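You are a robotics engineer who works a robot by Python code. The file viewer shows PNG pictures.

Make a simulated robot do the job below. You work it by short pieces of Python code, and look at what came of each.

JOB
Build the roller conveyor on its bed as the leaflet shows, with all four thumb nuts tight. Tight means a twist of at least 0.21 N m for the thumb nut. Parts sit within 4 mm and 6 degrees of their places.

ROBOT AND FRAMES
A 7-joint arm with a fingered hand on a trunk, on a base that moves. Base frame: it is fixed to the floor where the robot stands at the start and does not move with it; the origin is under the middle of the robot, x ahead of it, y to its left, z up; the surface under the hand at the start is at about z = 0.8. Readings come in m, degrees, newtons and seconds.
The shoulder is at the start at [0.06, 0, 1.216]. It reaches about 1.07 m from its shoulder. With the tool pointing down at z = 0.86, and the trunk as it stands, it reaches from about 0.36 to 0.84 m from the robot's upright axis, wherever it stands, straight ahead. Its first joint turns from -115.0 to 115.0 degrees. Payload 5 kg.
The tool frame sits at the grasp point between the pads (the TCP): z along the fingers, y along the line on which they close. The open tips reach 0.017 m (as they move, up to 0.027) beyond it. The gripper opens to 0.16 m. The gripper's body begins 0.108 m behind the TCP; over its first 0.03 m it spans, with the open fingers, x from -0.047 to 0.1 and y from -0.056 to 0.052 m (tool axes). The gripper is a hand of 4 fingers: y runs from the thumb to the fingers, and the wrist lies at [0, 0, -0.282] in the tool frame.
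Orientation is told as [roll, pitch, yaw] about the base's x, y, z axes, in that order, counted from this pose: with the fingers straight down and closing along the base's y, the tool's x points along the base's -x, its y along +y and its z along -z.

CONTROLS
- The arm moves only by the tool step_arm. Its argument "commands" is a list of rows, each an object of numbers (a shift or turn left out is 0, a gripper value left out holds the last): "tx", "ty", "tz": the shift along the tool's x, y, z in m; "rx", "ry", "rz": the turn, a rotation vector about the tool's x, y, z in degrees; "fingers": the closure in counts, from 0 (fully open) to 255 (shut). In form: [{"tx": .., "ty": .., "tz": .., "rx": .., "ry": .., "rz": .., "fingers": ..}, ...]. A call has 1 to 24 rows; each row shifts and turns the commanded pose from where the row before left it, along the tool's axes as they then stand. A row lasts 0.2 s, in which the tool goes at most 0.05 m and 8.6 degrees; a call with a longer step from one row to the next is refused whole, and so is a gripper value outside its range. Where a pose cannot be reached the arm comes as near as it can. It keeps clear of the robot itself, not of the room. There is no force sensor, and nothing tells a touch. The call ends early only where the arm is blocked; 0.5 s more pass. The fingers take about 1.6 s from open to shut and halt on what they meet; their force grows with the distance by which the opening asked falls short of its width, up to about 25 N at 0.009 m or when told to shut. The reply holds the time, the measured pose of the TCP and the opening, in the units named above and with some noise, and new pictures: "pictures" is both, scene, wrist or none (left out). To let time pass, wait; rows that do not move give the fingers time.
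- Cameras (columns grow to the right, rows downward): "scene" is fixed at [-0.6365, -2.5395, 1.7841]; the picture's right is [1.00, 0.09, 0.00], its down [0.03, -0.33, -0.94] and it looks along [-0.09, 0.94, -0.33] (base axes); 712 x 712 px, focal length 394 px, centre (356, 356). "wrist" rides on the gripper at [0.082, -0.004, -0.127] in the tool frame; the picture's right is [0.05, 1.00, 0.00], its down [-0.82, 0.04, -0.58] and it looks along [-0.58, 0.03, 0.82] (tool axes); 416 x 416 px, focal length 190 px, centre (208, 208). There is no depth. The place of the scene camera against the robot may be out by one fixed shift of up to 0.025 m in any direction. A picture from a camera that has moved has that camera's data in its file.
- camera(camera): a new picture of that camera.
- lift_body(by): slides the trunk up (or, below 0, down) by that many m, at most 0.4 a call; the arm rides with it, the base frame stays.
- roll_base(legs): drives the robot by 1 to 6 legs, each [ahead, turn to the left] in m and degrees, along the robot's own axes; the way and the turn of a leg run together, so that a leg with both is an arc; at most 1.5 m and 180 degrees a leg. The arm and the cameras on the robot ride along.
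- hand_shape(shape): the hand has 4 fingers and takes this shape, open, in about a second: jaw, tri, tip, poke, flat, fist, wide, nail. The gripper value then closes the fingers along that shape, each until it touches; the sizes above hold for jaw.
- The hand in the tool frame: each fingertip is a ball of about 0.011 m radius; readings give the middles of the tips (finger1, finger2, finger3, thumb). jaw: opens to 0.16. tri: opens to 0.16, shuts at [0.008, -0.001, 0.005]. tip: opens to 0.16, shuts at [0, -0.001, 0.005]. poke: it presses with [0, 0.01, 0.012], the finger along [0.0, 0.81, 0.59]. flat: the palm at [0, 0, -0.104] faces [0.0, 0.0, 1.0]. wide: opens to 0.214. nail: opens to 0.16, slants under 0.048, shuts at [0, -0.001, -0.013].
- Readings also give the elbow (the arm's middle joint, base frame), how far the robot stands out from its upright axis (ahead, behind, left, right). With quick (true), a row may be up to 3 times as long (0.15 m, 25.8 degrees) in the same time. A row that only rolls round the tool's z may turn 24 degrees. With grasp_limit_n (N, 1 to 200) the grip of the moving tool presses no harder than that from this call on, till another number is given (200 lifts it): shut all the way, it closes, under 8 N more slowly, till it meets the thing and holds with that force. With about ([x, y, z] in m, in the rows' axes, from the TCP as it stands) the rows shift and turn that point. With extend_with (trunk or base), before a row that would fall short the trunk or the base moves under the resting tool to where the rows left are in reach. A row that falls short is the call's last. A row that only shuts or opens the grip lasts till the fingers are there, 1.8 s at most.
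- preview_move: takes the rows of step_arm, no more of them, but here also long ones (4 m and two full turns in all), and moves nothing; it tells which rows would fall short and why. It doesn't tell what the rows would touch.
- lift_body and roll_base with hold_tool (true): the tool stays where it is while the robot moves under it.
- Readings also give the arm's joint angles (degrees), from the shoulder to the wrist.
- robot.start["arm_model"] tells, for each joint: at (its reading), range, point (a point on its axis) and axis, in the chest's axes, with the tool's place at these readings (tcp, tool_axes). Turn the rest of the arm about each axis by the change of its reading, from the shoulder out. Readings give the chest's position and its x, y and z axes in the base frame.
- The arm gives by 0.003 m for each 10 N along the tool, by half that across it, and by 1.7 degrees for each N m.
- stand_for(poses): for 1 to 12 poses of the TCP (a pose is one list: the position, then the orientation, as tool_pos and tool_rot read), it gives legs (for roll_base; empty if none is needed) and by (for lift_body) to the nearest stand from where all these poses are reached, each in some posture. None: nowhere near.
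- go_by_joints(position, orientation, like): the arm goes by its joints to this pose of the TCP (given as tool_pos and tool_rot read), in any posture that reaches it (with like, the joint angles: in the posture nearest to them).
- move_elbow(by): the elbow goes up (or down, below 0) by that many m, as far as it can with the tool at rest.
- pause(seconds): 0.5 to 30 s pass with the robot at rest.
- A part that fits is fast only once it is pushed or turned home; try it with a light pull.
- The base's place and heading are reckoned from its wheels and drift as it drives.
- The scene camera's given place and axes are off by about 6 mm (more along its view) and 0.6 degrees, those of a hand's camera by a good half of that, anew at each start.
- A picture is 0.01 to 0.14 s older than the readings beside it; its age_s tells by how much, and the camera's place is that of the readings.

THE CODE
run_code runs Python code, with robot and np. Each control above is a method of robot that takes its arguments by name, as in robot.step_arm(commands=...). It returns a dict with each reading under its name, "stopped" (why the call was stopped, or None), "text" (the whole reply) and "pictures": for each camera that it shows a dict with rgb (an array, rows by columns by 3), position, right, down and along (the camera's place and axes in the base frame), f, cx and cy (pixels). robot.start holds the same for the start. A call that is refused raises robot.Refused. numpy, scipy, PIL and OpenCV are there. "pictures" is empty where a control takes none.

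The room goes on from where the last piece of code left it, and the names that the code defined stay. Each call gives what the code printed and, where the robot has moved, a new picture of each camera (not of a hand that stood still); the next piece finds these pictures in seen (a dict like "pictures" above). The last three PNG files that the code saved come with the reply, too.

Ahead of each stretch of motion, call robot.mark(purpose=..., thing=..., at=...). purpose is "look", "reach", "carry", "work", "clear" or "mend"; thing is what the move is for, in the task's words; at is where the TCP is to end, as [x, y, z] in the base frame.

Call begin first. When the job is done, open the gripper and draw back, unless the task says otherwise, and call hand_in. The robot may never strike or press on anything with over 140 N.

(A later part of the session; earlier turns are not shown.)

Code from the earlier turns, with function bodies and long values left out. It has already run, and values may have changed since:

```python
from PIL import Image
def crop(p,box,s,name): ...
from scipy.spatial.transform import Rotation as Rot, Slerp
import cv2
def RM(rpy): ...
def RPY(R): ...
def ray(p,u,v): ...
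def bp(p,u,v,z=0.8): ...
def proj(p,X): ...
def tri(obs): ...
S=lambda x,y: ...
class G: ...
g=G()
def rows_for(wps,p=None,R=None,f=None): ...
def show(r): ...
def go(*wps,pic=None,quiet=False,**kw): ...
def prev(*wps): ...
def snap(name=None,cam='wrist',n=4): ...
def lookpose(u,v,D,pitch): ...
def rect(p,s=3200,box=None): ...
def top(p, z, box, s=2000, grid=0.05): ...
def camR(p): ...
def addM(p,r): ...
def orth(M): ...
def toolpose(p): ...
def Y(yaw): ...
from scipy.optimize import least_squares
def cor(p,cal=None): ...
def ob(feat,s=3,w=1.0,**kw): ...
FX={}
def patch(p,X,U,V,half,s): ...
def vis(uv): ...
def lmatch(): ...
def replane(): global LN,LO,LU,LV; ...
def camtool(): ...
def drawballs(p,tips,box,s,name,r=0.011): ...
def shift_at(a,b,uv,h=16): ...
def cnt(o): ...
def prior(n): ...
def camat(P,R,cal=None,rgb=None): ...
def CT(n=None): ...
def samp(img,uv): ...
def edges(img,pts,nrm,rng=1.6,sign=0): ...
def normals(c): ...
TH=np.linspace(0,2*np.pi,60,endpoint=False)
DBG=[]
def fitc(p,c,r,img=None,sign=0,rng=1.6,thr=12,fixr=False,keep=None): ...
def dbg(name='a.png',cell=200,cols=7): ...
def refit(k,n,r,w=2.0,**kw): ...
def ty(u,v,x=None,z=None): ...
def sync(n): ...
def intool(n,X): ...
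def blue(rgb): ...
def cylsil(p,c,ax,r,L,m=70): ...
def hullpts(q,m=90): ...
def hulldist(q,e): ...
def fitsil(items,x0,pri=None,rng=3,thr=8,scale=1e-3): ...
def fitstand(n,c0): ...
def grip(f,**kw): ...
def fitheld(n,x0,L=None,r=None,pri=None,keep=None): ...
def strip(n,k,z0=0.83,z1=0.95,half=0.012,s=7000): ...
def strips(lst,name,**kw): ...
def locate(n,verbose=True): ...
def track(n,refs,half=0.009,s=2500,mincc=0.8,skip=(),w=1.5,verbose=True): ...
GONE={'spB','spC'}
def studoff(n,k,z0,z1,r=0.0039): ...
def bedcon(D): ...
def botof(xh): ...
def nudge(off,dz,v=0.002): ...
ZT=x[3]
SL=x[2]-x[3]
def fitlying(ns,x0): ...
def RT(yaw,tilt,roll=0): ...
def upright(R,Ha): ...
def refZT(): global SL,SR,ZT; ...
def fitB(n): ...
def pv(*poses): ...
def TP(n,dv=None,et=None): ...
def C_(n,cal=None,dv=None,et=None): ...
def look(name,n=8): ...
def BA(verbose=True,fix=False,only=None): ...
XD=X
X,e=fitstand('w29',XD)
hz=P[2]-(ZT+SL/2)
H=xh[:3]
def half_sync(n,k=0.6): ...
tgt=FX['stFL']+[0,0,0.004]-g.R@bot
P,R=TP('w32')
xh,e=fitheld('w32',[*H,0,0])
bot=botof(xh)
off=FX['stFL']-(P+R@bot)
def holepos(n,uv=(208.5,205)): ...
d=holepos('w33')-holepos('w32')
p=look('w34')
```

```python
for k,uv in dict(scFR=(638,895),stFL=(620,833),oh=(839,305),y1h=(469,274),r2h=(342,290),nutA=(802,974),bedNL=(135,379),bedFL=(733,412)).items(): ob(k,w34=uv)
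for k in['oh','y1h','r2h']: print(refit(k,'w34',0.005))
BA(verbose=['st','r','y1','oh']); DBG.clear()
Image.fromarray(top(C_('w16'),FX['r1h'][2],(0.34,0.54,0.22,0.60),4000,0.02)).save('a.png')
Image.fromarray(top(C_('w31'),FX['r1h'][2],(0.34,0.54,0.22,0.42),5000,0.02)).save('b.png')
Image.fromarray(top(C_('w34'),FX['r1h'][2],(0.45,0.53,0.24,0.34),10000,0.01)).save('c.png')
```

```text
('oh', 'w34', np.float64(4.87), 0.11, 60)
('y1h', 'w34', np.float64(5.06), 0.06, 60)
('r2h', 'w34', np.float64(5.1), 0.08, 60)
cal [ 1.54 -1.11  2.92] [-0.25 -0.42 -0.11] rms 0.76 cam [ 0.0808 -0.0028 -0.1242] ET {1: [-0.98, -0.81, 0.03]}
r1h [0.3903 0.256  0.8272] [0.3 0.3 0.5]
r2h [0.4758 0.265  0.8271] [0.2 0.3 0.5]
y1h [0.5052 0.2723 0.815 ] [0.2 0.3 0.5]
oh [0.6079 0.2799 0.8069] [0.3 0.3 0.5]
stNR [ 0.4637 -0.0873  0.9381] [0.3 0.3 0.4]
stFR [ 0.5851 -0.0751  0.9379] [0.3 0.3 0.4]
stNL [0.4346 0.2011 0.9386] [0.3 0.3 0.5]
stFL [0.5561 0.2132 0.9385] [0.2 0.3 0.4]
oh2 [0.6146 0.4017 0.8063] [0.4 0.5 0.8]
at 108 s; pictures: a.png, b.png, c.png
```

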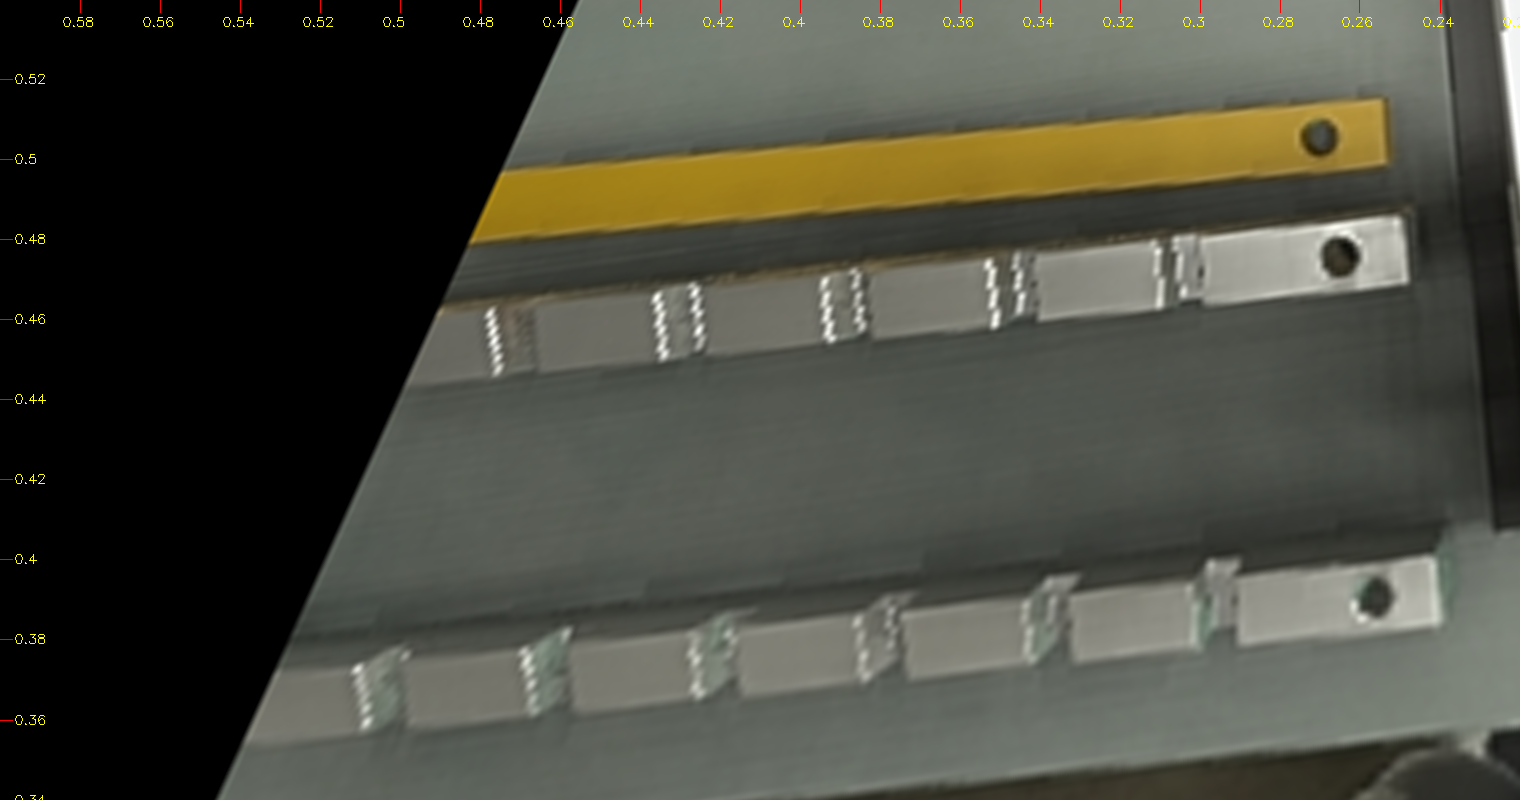

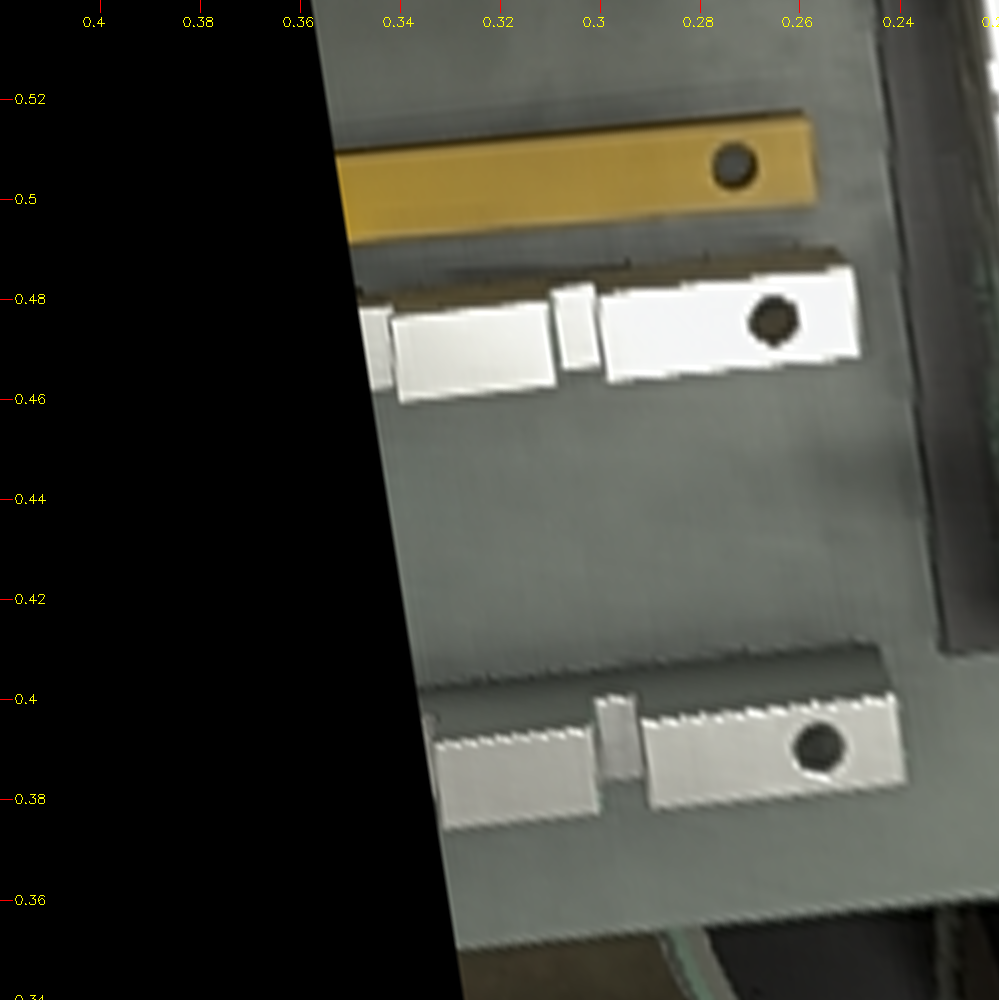

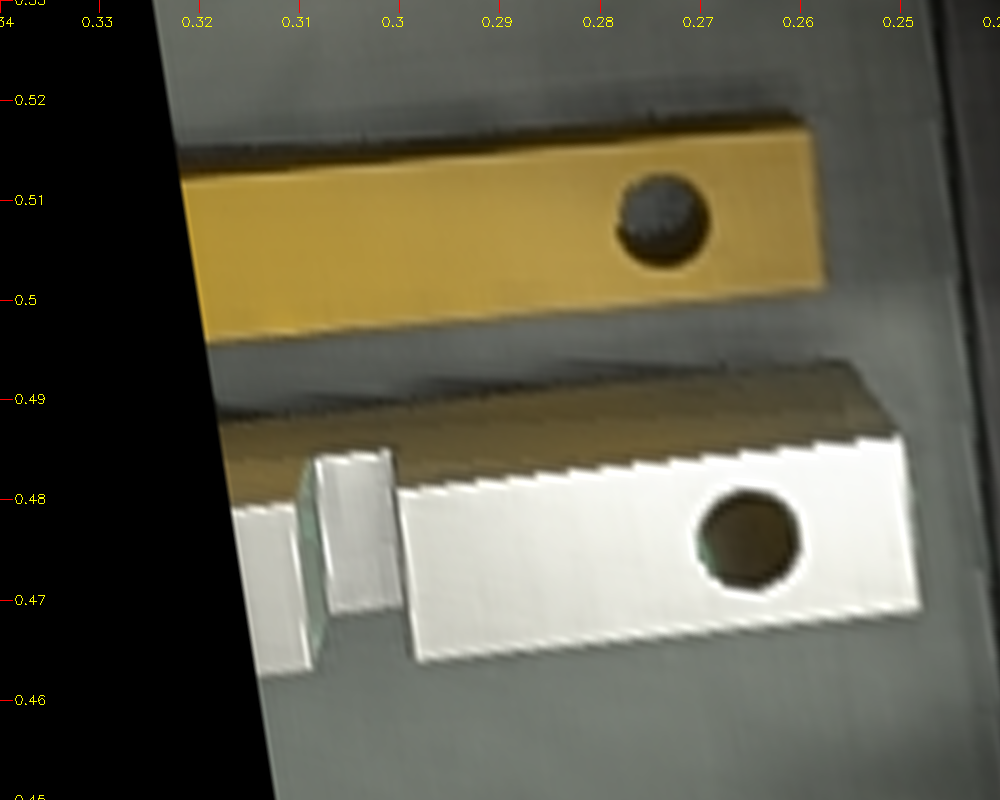

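```python
robot.mark(purpose='clear',thing='spacer',at=[g.p[0],g.p[1],0.985])
grip(cnt(0.06))
go(dict(p=g.p+[0,0,0.02],v=0.01),dict(p=np.r_[g.p[:2],0.985],v=0.033),quiet=True)
HS=0.2897
def bardir(deg): return np.array([-np.sin(np.radians(deg)),np.cos(np.radians(deg)),0])
c1=FX['r1h']+bardir(5.47)*HS/2; R=Y(-84.53); tgt=np.r_[c1[:2],0.822]+R[:,1]*0.001
robot.mark(purpose='reach',thing='side rail',at=tgt.tolist())
go(dict(p=[0.50,0.29,1.0],R=R),dict(p=tgt+[0.01,-0.01,0.15]),quiet=True)
r=robot.hand_shape(shape='jaw'); g.last=r; g.f=0
go(dict(p=tgt+[0,0,0.06],f=cnt(0.05),n=6),dict(n=2))
p=look('w35'); crop(p,(0,0,416,416),3,'a.png')
```

```text
t 109.7 pos [0.5572, 0.2127, 0.8688] rot [0.1, -0.2, -84.1] open 0.0593 stop None | err mm [0.8 0.5 0.8] deg [-0.2 -0.1 -0.1] J [-32.2, 38.2, -5.0, 119.2, 0.6, 26.5, 8.8]
[[0.0302, 0.1228, -0.0127], [-0.0001, 0.0407, 0.0062], [-0.0294, 0.1236, -0.0142], [-0.0001, -0.0424, 0.0052]]
t 116.2 pos [0.3797, 0.4014, 0.882] rot [0.1, -0.3, -84.5] open 0.0539 stop None | err mm [2.2 1.1 0. ] deg [-0.3 -0.1  0. ] J [-62.3, 36.5, -2.0, 118.9, -4.8, 28.6, 45.8]
w35 tool [0.3779 0.4004 0.8826] [  0.09  -0.29 -84.47] err mm [0.4 0.1 0.6] deg [-0.28 -0.12  0.06]
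at 116 s; pictures: scene, wrist, a.png
```

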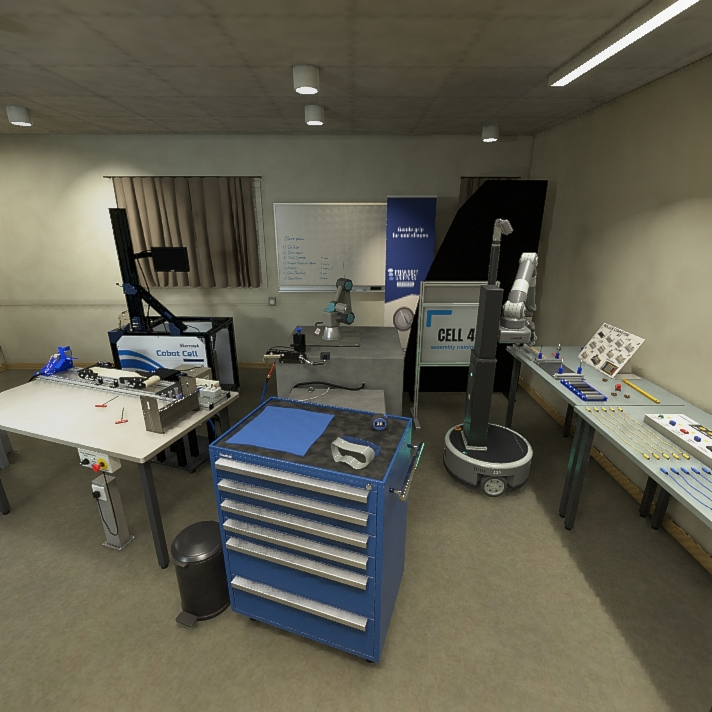

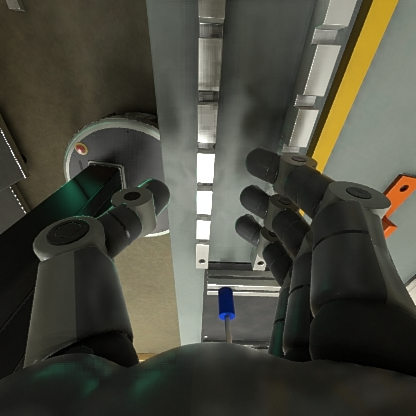

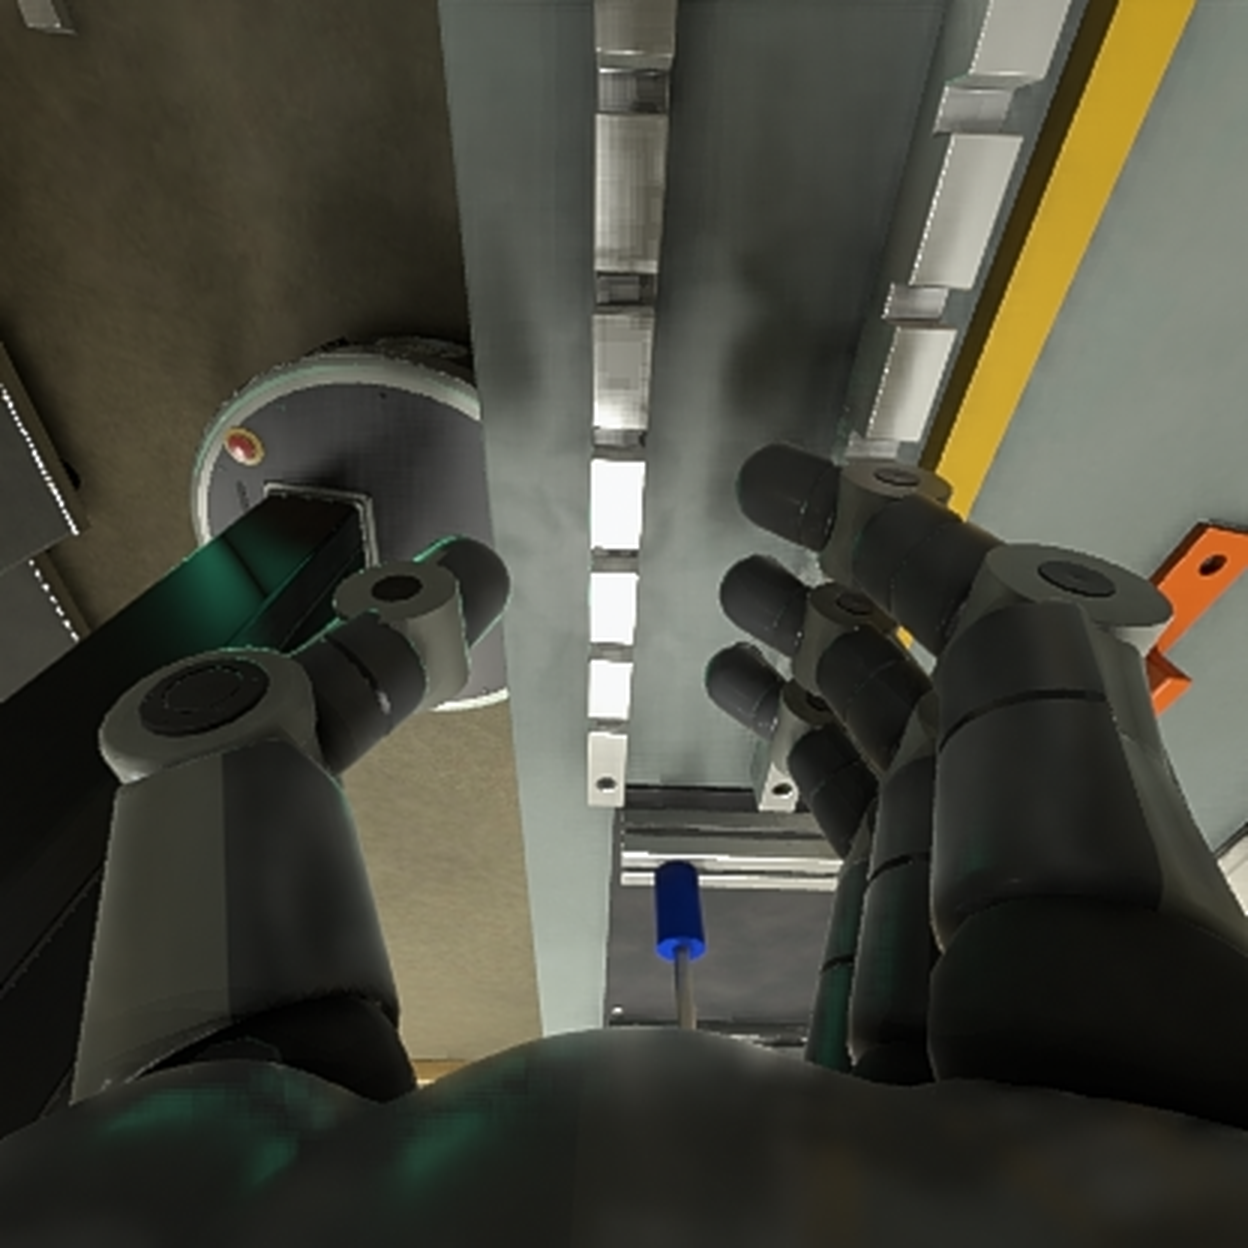

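```python
ob('r1h',w35=(606,783)); ob('r2h',w35=(783,790)); ob('oh2',w35=(1211,566)); ob('scNR',w35=(617,1012)); print(refit('r1h','w35',0.005),refit('r2h','w35',0.005),refit('oh2','w35',0.005)); locate('w35'); DBG.clear()
NOT=np.array([-0.105,-0.063,-0.021,0.021,0.063,0.105])
def barmodel(kind):
    """points & tangents in the bar's frame: x along, y across, z=0 top"""
    P=[];T=[];G_=[]
    hw=0.0087; L=HS/2+0.0165
    for x in np.arange(-L+0.003,L-0.002,0.003):
        if kind=='rail' and np.abs(x-NOT).min()<0.008: continue
        for s_ in(-1,1): P.append([x,s_*hw,0]);T.append([1,0,0]);G_.append(0)
    if kind=='rail':
        for c in NOT:
            for s_ in(-1,1):
                for y in np.linspace(-0.006,0.006,5): P.append([c+s_*0.0052,y,0]);T.append([0,1,0]);G_.append(1)
    for c in(-HS/2,HS/2):
        for a in TH[::3]: P.append([c+0.005*np.cos(a),0.005*np.sin(a),0]);T.append([-np.sin(a),np.cos(a),0]);G_.append(2)
        for y in np.linspace(-0.006,0.006,5): P.append([np.sign(c)*L,y,0]);T.append([0,1,0]);G_.append(3)
    return np.array(P),np.array(T),np.array(G_)
def barR(x): return Rot.from_euler('zy',[x[3],x[4]]).as_matrix()
def fitbar(n,kind,x0,sig,keep=None,rng=2.5,thr=10,name=None,model=None):
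    """pose of the bar's top face in the tool frame: x,y,z,yaw,pitch (rad)"""
    c=CT(n); P,T,G_=model or barmodel(kind); x=np.array(x0,float); x0=x.copy()
    f=lambda x,P=P:proj(c,P@barR(x).T+x[:3])
    for it in range(6):
        q=f(x); t=f(x,P+T*1e-4)-q; nr=np.stack([t[:,1],-t[:,0]],1); nr/=np.linalg.norm(nr,axis=1)[:,None]
        ins=(q.min(1)>3)&(q.max(1)<413)&(q[:,1]<338)
        if keep: ins&=keep(q,P)
        off,m=edges(c['rgb'],np.clip(q,0,416),nr,rng if it<2 else 1.0); ok=ins&(m>thr); e=q+off[:,None]*nr
        s=least_squares(lambda y:np.r_[((f(y)-e)*nr).sum(1)[ok],(y-x0)/sig*0.3],x,loss='cauchy',f_scale=0.3,x_scale=[1e-3]*3+[.005]*2); x=s.x
    r=((f(x)-e)*nr).sum(1); print('fit',(x[:3]*1000).round(2),np.degrees(x[3:]).round(2),'n',[int((ok&(G_==k)).sum()) for k in range(4)],'med',[round(float(np.median(np.abs(r[ok&(G_==k)]))),2) if (ok&(G_==k)).any() else None for k in range(4)])
    if name:
        S_=4; box=(148,0,268,345); im=np.array(Image.fromarray(c['rgb']).crop(box).resize((120*S_,345*S_),Image.LANCZOS))
        for a in (f(x)[ins]-box[:2])*S_: cv2.circle(im,(int(a[0]),int(a[1])),1,(255,0,0),-1)
        Image.fromarray(np.rot90(im)).save(name)
    return x
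P,R=TP('w35'); d=intool('w35',np.r_[c1[:2],FX['r1h'][2]]); dd=R.T@bardir(5.47); print(d,dd)
x=fitbar('w35','rail',[*d,np.arctan2(dd[1],dd[0]),-dd[2]],np.array([.003,.003,.0002,.02,.001]),name='a.png')
```

```text
('r1h', 'w35', np.float64(4.55), 0.09, 60) ('r2h', 'w35', np.float64(4.48), 0.09, 60) ('oh2', 'w35', np.float64(4.6), 0.11, 60)
locate w35 dv [ 0.06 -0.88  0.34 -0.02  0.08  0.1 ] {'scNR': [0.0, -1.2], 'r1h': [0.1, 0.1], 'r2h': [-0.0, 0.2], 'oh2': [-0.0, -0.1]}
[ 0.0011 -0.0014  0.0558] [ 1.      0.0027 -0.0051]
fit [ 0.55 -2.68 56.83] [-0.25  0.04] n [125, 59, 20, 5] med [0.19, 0.1, 0.18, 0.28]
at 116 s; pictures: a.png
```

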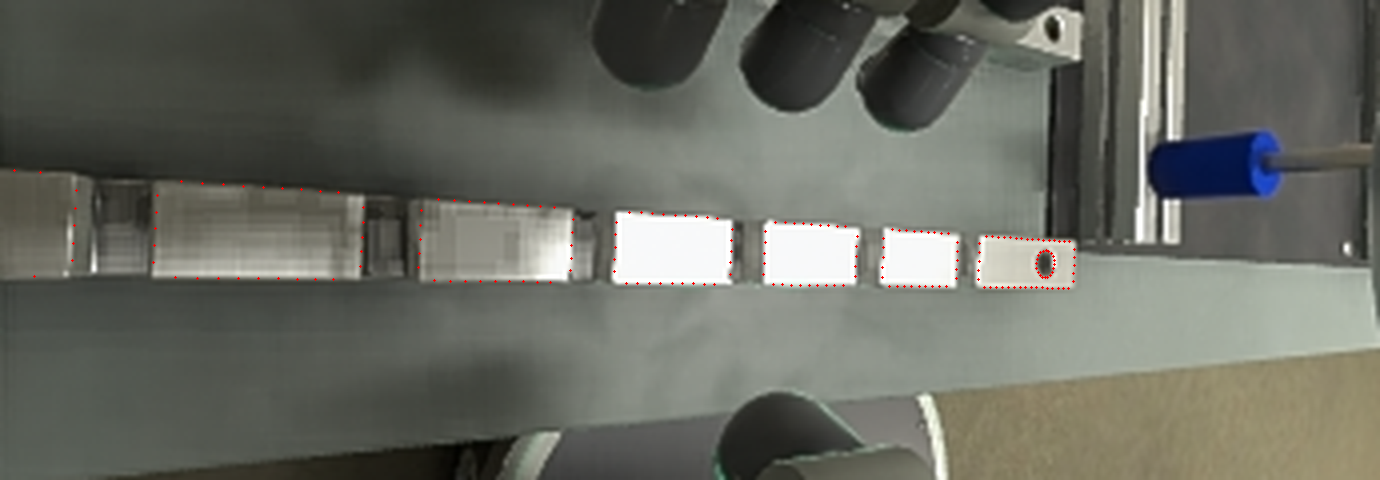

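```python
def rz(R,deg): return R@Rot.from_euler('z',deg,degrees=True).as_matrix()
half_sync('w35'); P,R=TP('w35'); cw=P+R@x[:3]; dw=R@barR(x)[:,0]; yaw=np.degrees(np.arctan2(dw[1],dw[0]))-180; Rn=Y(yaw); print(cw,yaw)
tgt=np.r_[cw[:2],0.822]+Rn[:,1]*0.001
go(dict(p=tgt+[0,0,0.025],R=Rn,v=0.018),dict(p=tgt,v=0.009),dict(f=cnt(0.032),n=3),dict(n=1))
p=look('w36'); x=fitbar('w36','rail',[0,-0.001,TP('w36')[0][2]-0.8272,0,0],np.array([.003,.003,.001,.02,.005]),keep=lambda q,P:np.abs(P[:,0]-0.01)>0.035)
assert abs(x[1]+0.001)<0.003
grip(255,grasp_limit_n=7)
p=look('w37'); crop(p,(0,0,416,416),3,'b.png')
x=fitbar('w37','rail',x,np.array([.003,.003,.001,.02,.005]),keep=lambda q,P:np.abs(P[:,0]-0.01)>0.035,name='a.png')
```

```text
[0.3753 0.3996 0.8262] -84.12689102322518
t 120.1 pos [0.3764, 0.4006, 0.8193] rot [-0.1, -0.3, -84.0] open 0.0316 stop None | err mm [ 0.1  0.9 -2.7] deg [-0.3  0.1  0.1] J [-62.1, 45.0, -1.4, 117.0, -2.7, 21.1, 47.3]
w36 tool [0.3754 0.4    0.8195] [ -0.05  -0.37 -83.93] err mm [-0.9  0.3 -2.5] deg [-0.38  0.01  0.19]
fit [ 0.85 -0.08 -5.91] [0.31 0.1 ] n [90, 39, 20, 5] med [0.19, 0.27, 0.23, 0.15]
t 121.6 pos [0.3764, 0.4006, 0.8191] rot [-0.1, -0.3, -84.0] open 0.0145 stop None | err mm [ 0.1  0.9 -2.9] deg [-0.3  0.1  0.1] J [-62.1, 45.1, -1.4, 117.0, -2.7, 21.1, 47.3]
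[[0.0297, 0.0189, 0.0059], [0.0002, 0.0175, 0.0062], [-0.03, 0.0169, 0.0054], [0.0001, -0.0206, 0.0038]]
w37 tool [0.3754 0.4    0.8193] [ -0.04  -0.39 -83.93] err mm [-0.9  0.4 -2.7] deg [-0.39 -0.    0.2 ]
fit [ 0.91 -0.17 -6.44] [0.24 0.25] n [91, 39, 20, 5] med [0.21, 0.31, 0.17, 0.2]
at 122 s; pictures: scene, wrist, b.png, a.png
```

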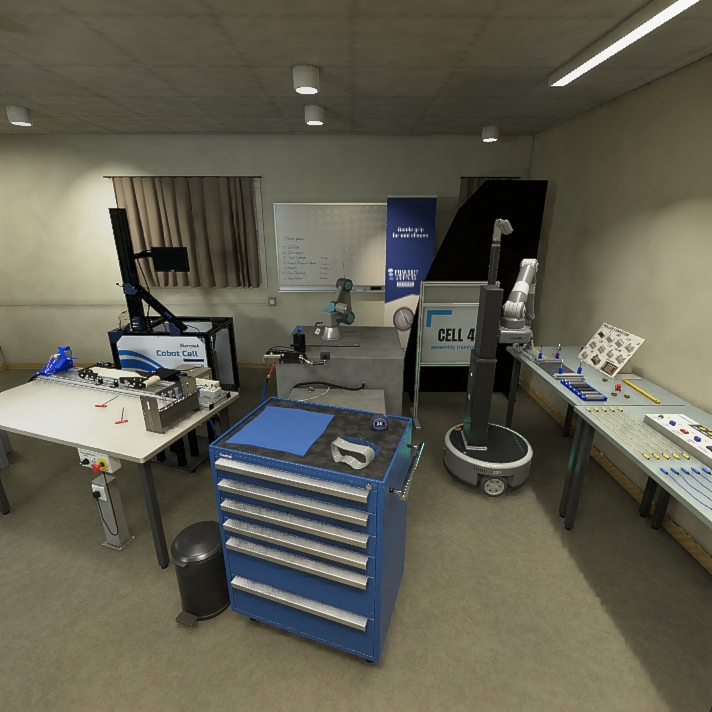

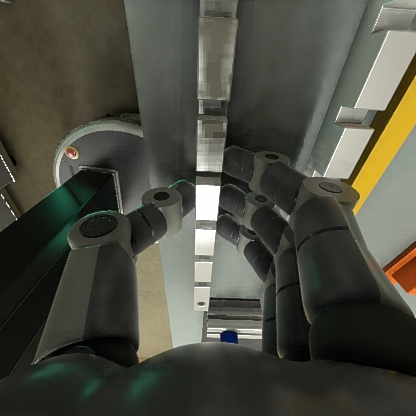

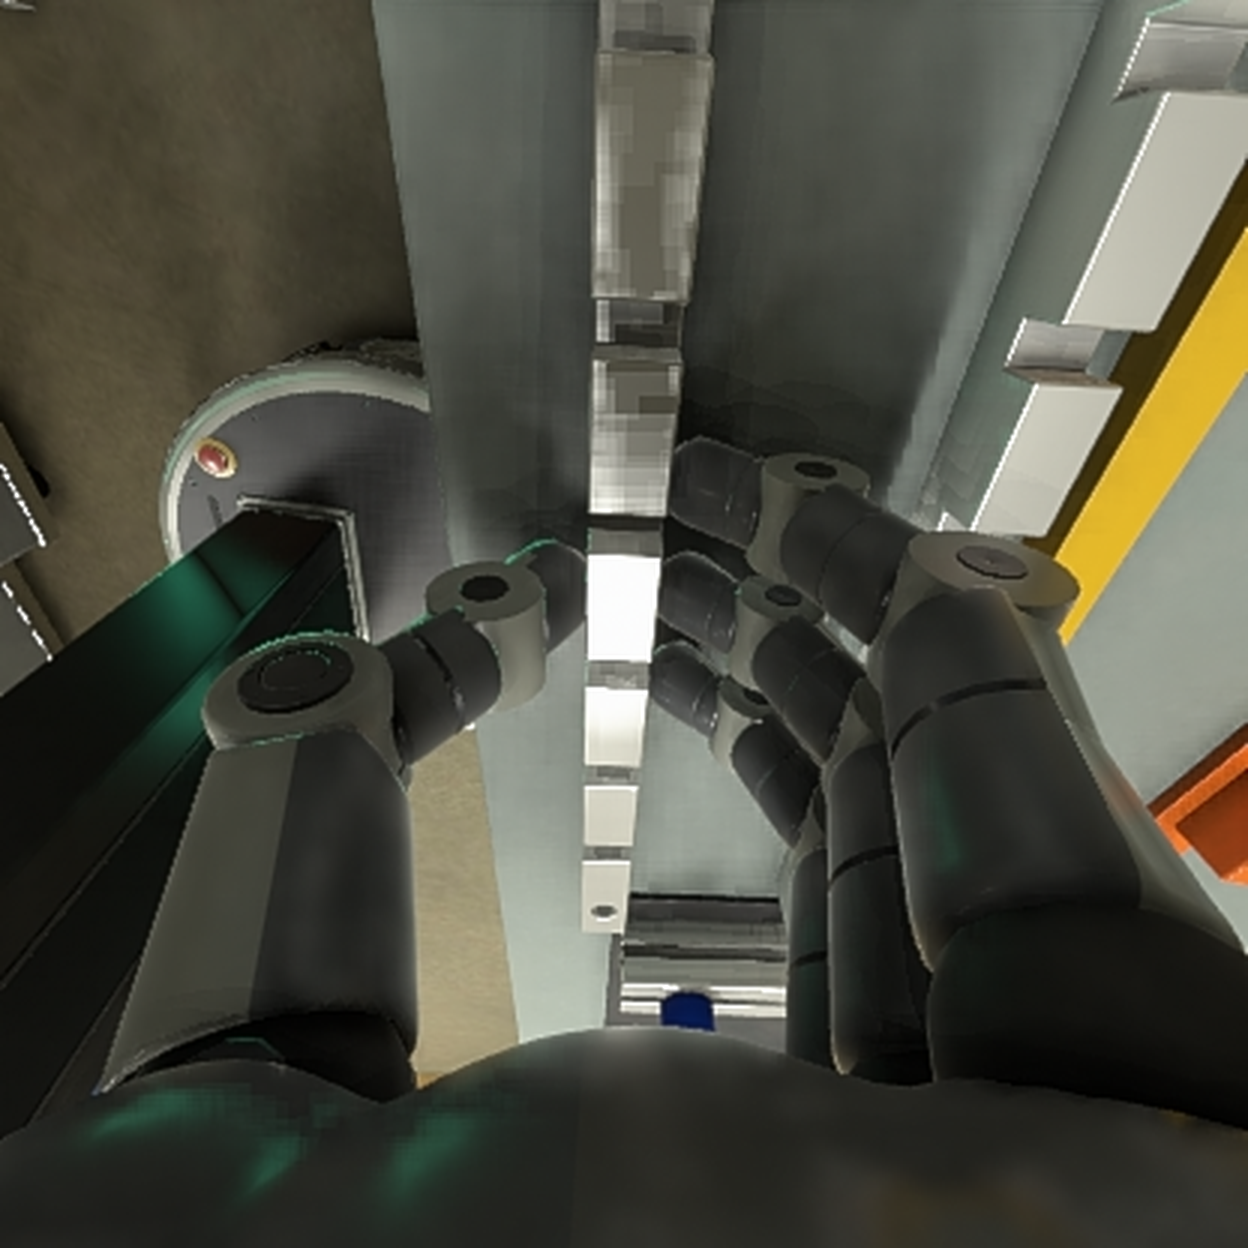

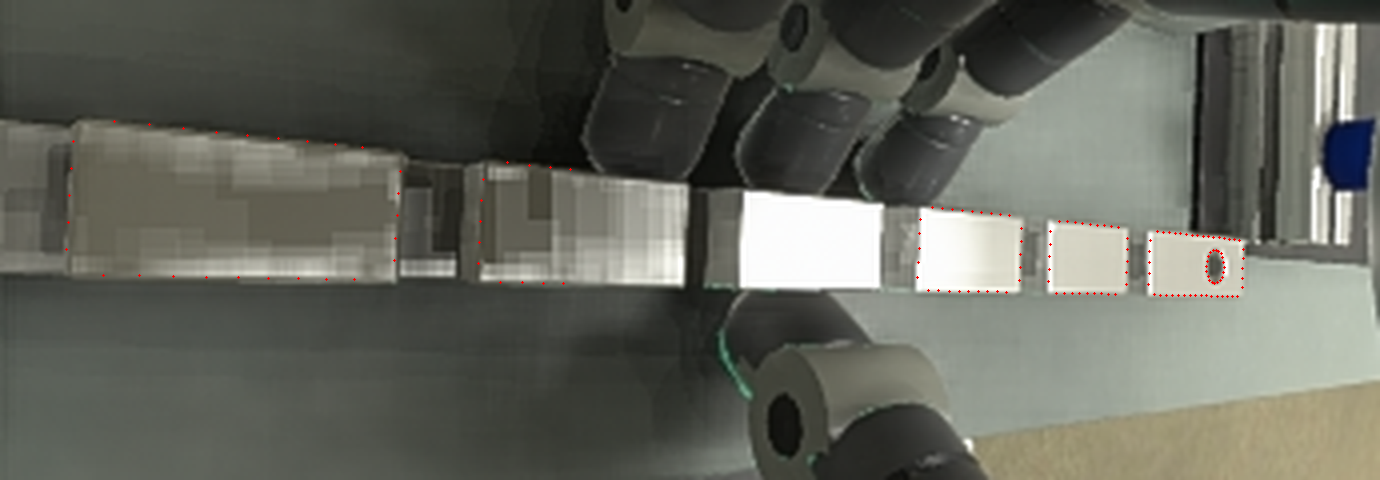

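```python
def pairpose(a,b,xb,gap,thick):
    """tool pose that puts a bar (pose xb in the tool) level over studs a (+x end) and b, its underside gap over the tips"""
    A,B=FX[a],FX[b]; u=A-B; u[2]=0; u/=np.linalg.norm(u); Rw=np.stack([u,np.cross([0,0,-1.],u),[0,0,-1.]],1)
    R=Rw@barR(xb).T; c=(A+B)/2+[0,0,gap+thick]; return c-R@xb[:3],R
def pairerr(n,a,b,xb,thick,hs=None):
    P,R=TP(n); out=[]
    for k,s_ in((a,1),(b,-1)):
        h=P+R@(xb[:3]+barR(xb)@np.array([s_*(hs or HS)/2,0,thick])); out.append((FX[k]-h)*1000)
    return np.array(out)
xb=x.copy(); P1,R1=pairpose('stFL','stFR',xb,0.025,0.027); print(P1,RPY(R1))
robot.mark(purpose='carry',thing='side rail',at=[P1[0],P1[1],0.896])
r=robot.step_arm(commands=[dict(fingers=255)],grasp_limit_n=25); show(r)
go(dict(p=g.p+[0,0,0.03],v=0.01),dict(p=np.r_[g.p[:2],0.975],v=0.035),dict(p=[0.41,0.35,1.0],v=0.035),dict(p=P1+[-0.012,0.02,0.008],R=R1,v=0.04),dict(p=P1,v=0.007),dict(n=2))
p=look('w38'); crop(p,(0,0,416,416),3,'b.png')
KR=lambda q,P:np.abs(P[:,0]-0.01)>0.035
x=fitbar('w38','rail',xb,np.array([.003,.003,.001,.02,.02]),keep=KR,name='a.png',rng=4)
```

```text
[0.5709 0.0681 0.9837] [  0.      -0.2501 -84.0102]
t 122.0 pos [0.3766, 0.4006, 0.8189] rot [-0.1, -0.3, -84.0] open 0.0146 stop None | err mm [ 0.3  0.9 -3.1] deg [-0.3  0.1  0.1] J [-62.2, 45.1, -1.5, 117.0, -2.7, 21.1, 47.3]
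t 126.7 pos [0.5717, 0.069, 0.9854] rot [-0.1, -0.3, -84.0] open 0.0145 stop None | err mm [0.8 0.9 1.7] deg [-0.1  0.1  0. ] J [-21.4, 20.5, -13.2, 125.5, -2.8, 40.4, -13.7]
w38 tool [0.5703 0.0682 0.9856] [ -0.06  -0.3  -83.97] err mm [-0.6  0.1  1.9] deg [-0.06  0.06  0.04]
fit [ 1.01  0.52 -6.85] [0.38 0.39] n [86, 38, 20, 4] med [0.17, 0.3, 0.23, 0.31]
at 127 s; pictures: scene, wrist, b.png, a.png
```

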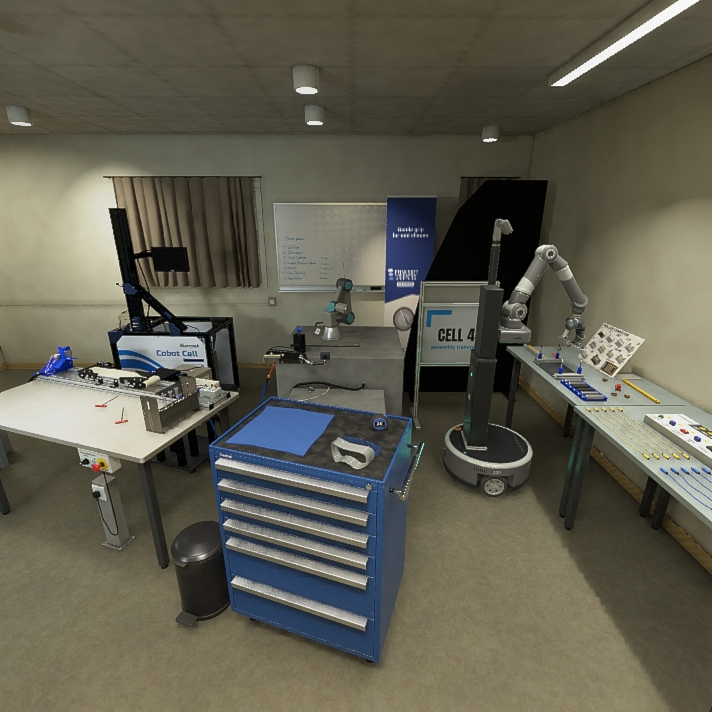

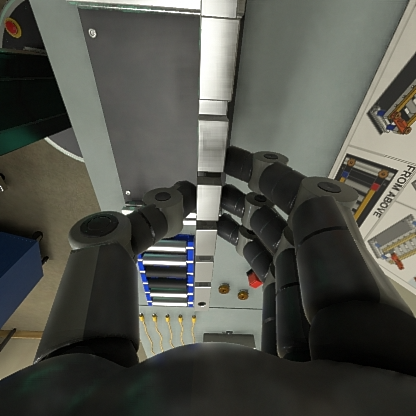

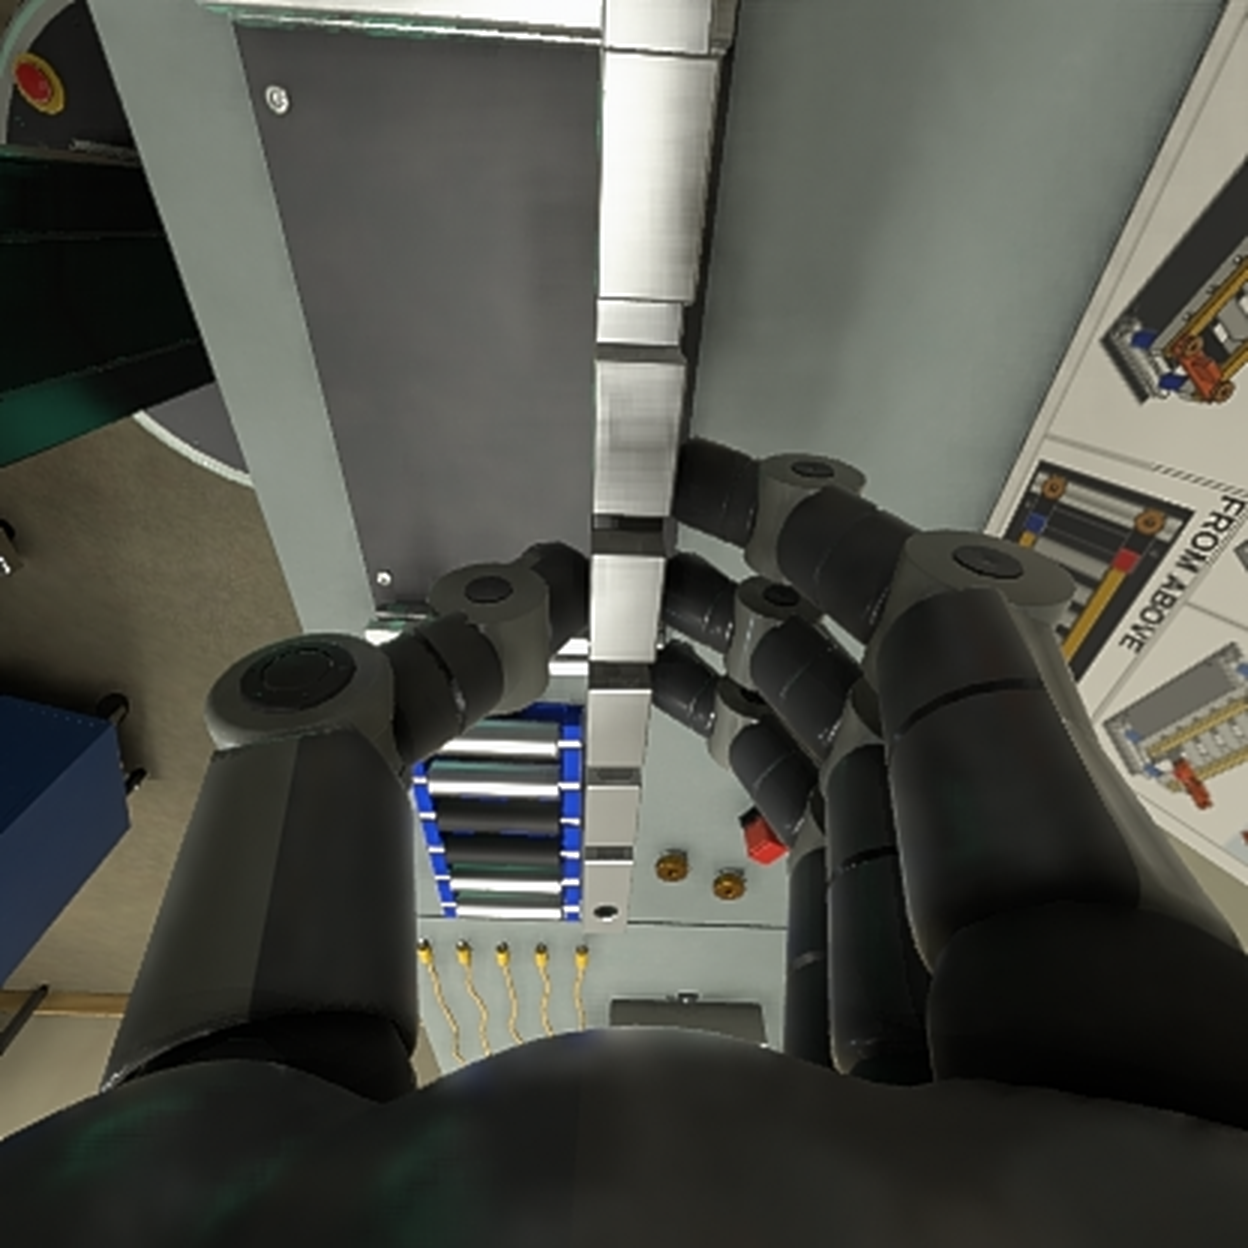

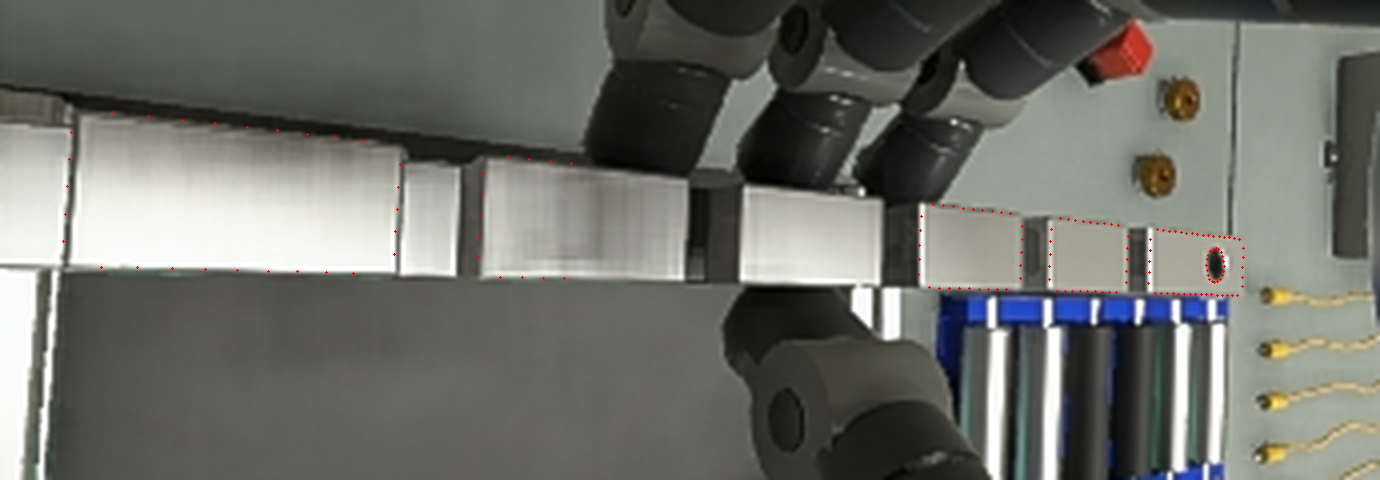

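```python
GONE|={'r1h'}
for k,uv in dict(scNL=(277,99),scNR=(384,579),nutB=(672,869),nutC=(729,887)).items(): ob(k,w38=uv)
locate('w38'); xb=x.copy(); xb[1]-=0.0006; print(pairerr('w38','stFL','stFR',xb,0.027))
P,R=TP('w38'); P1,R1=pairpose('stFL','stFR',xb,0.0035,0.027)
def retarget(n,P1,R1,kp=0.6,kr=0.6):
    """commanded pose that should bring the hand to P1,R1, allowing for part of the present error"""
    P,R=TP(n); g.p=g.p+kp*(P-g.p); dr=Rot.from_matrix(R@g.R.T).as_rotvec(); g.R=Rot.from_rotvec(dr*kr).as_matrix()@g.R
retarget('w38',P1,R1)
go(dict(p=P1,R=R1,v=0.006),dict(n=2))
p=look('w39'); track('w39','w38',half=0.012); x=fitbar('w39','rail',x,np.array([.003,.003,.001,.02,.02]),keep=KR,name='a.png'); xb=x.copy(); xb[1]-=0.0006
print(pairerr('w39','stFL','stFR',xb,0.027))
```

```text
locate w38 dv [ 0.17  0.16  0.14 -0.09 -0.13 -0.11] {'scNR': [0.4, -0.6], 'scNL': [-0.0, -0.1], 'nutB': [-0.1, 0.4], 'nutC': [-0.1, 0.6]}
[[ -0.2201  -0.412  -27.1057]
 [  0.8246  -0.364  -27.7485]]
t 128.0 pos [0.5709, 0.069, 0.9622] rot [-0.1, -0.3, -84.0] open 0.0145 stop None | err mm [0.1 1.  0.4] deg [ 0.1  0.1 -0.1] J [-20.6, 23.6, -12.3, 125.9, -0.5, 36.4, -13.6]
w39 tool [0.5704 0.0686 0.9609] [ -0.05  -0.3  -83.94] err mm [-0.4  0.5 -0.9] deg [ 0.08  0.06 -0.06]
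locate w39 dv [-0.07  0.2   0.28 -0.16 -0.12 -0.12] {'scNR': [0.4, -0.5], 'scNL': [-0.1, -0.0], 'nutB': [-0.1, 0.2], 'nutC': [-0.0, 0.3]}
fit [ 1.02  0.55 -6.82] [0.36 0.38] n [84, 38, 20, 5] med [0.19, 0.3, 0.21, 0.2]
[[-0.0334 -0.7291 -2.3164]
 [ 0.8302 -0.6991 -3.3695]]
at 128 s; pictures: scene, wrist, a.png
```

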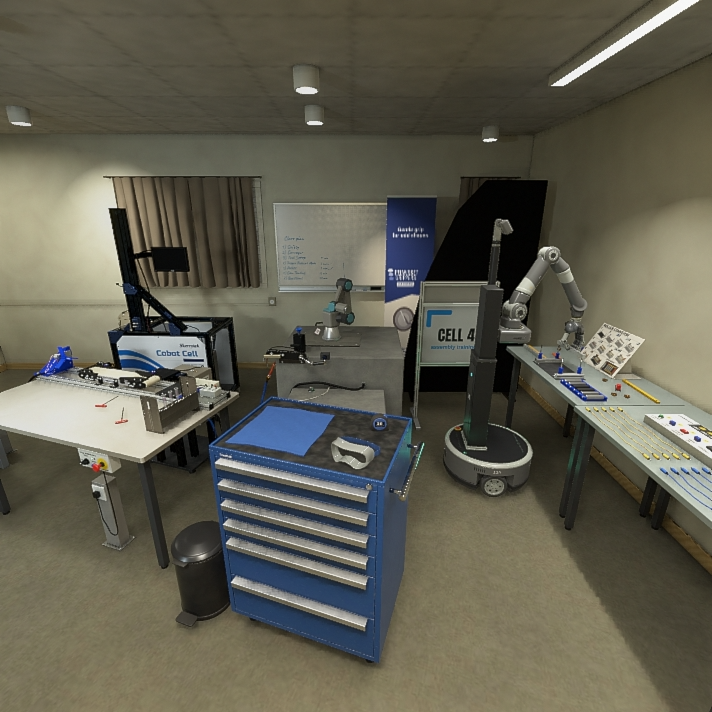

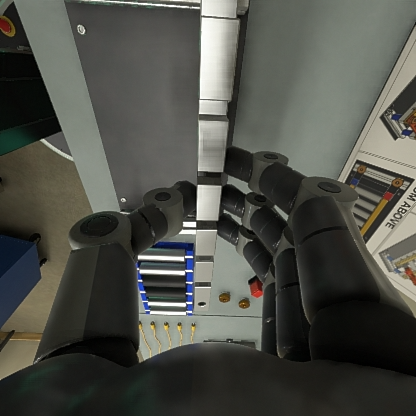

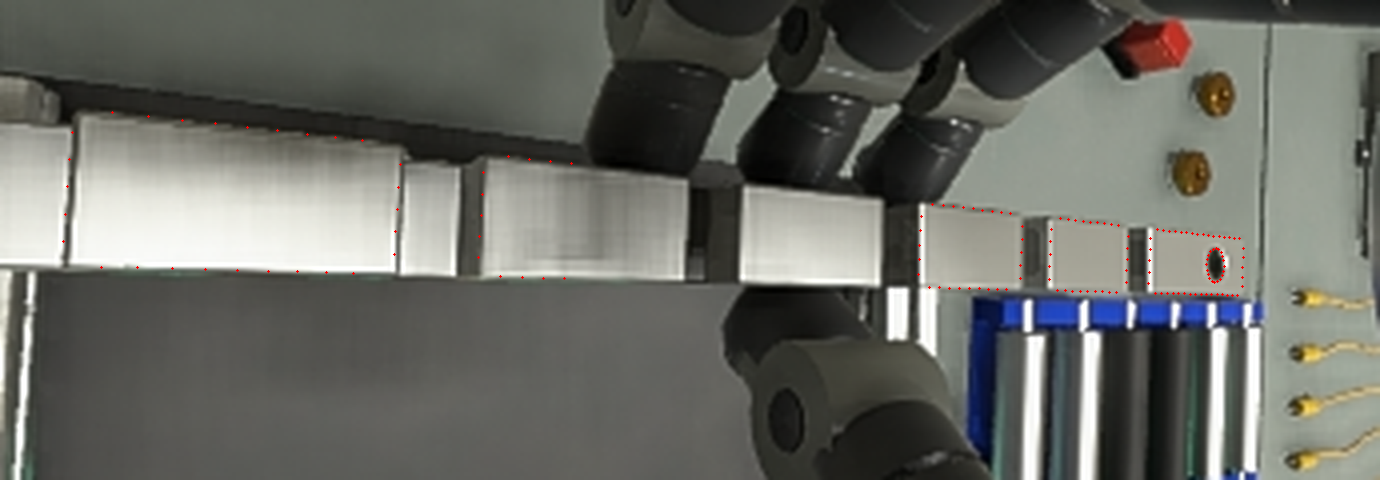

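```python
def fixpair(E,a,b,k=1.0):
    u=FX[a]-FX[b]; L=np.linalg.norm(u[:2]); u/=L; nrm=np.array([-u[1],u[0],0]); th=((E[0]-E[1])/1000)@nrm/L
    return E.mean(0)[:2]/1000*k,Rot.from_euler('z',th*k).as_matrix()
def ease(E,a,b,dz,v=0.002):
    off,dR=fixpair(E,a,b); p0=g.p+np.r_[off,0]
    return go(dict(p=p0,R=dR@g.R),dict(n=1),dict(p=p0+[0,0,dz],v=v),dict(n=1))
E=pairerr('w39','stFL','stFR',xb,0.027); ease(E,'stFL','stFR',-0.009)
p=look('w40'); track('w40','w39',half=0.012); x=fitbar('w40','rail',x,np.array([.003,.003,.001,.02,.02]),keep=KR,name='a.png',rng=4); xb=x.copy(); xb[1]-=0.0006
print(pairerr('w40','stFL','stFR',xb,0.027))
```

```text
t 129.7 pos [0.5719, 0.0689, 0.9506] rot [-0.2, -0.3, -84.0] open 0.0144 stop None | err mm [ 0.7  1.6 -2.2] deg [ 0.1  0.2 -0.3] J [-19.9, 24.8, -11.8, 125.8, 0.4, 35.0, -13.9]
w40 tool [0.5707 0.0671 0.9503] [ -0.13  -0.33 -83.99] err mm [-0.5 -0.2 -2.5] deg [ 0.05  0.13 -0.28]
locate w40 dv [ 0.21  0.26  0.12  0.03 -0.    0.02] {'scNR': [0.1, 0.1], 'scNL': [-0.0, -0.0]}
fit [ 1.05  0.53 -6.86] [0.39 0.4 ] n [92, 39, 20, 5] med [0.19, 0.29, 0.28, 0.25]
[[-0.3195  0.5992  7.8714]
 [ 0.2195  0.5972  7.8085]]
at 130 s; pictures: scene, wrist, a.png
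```

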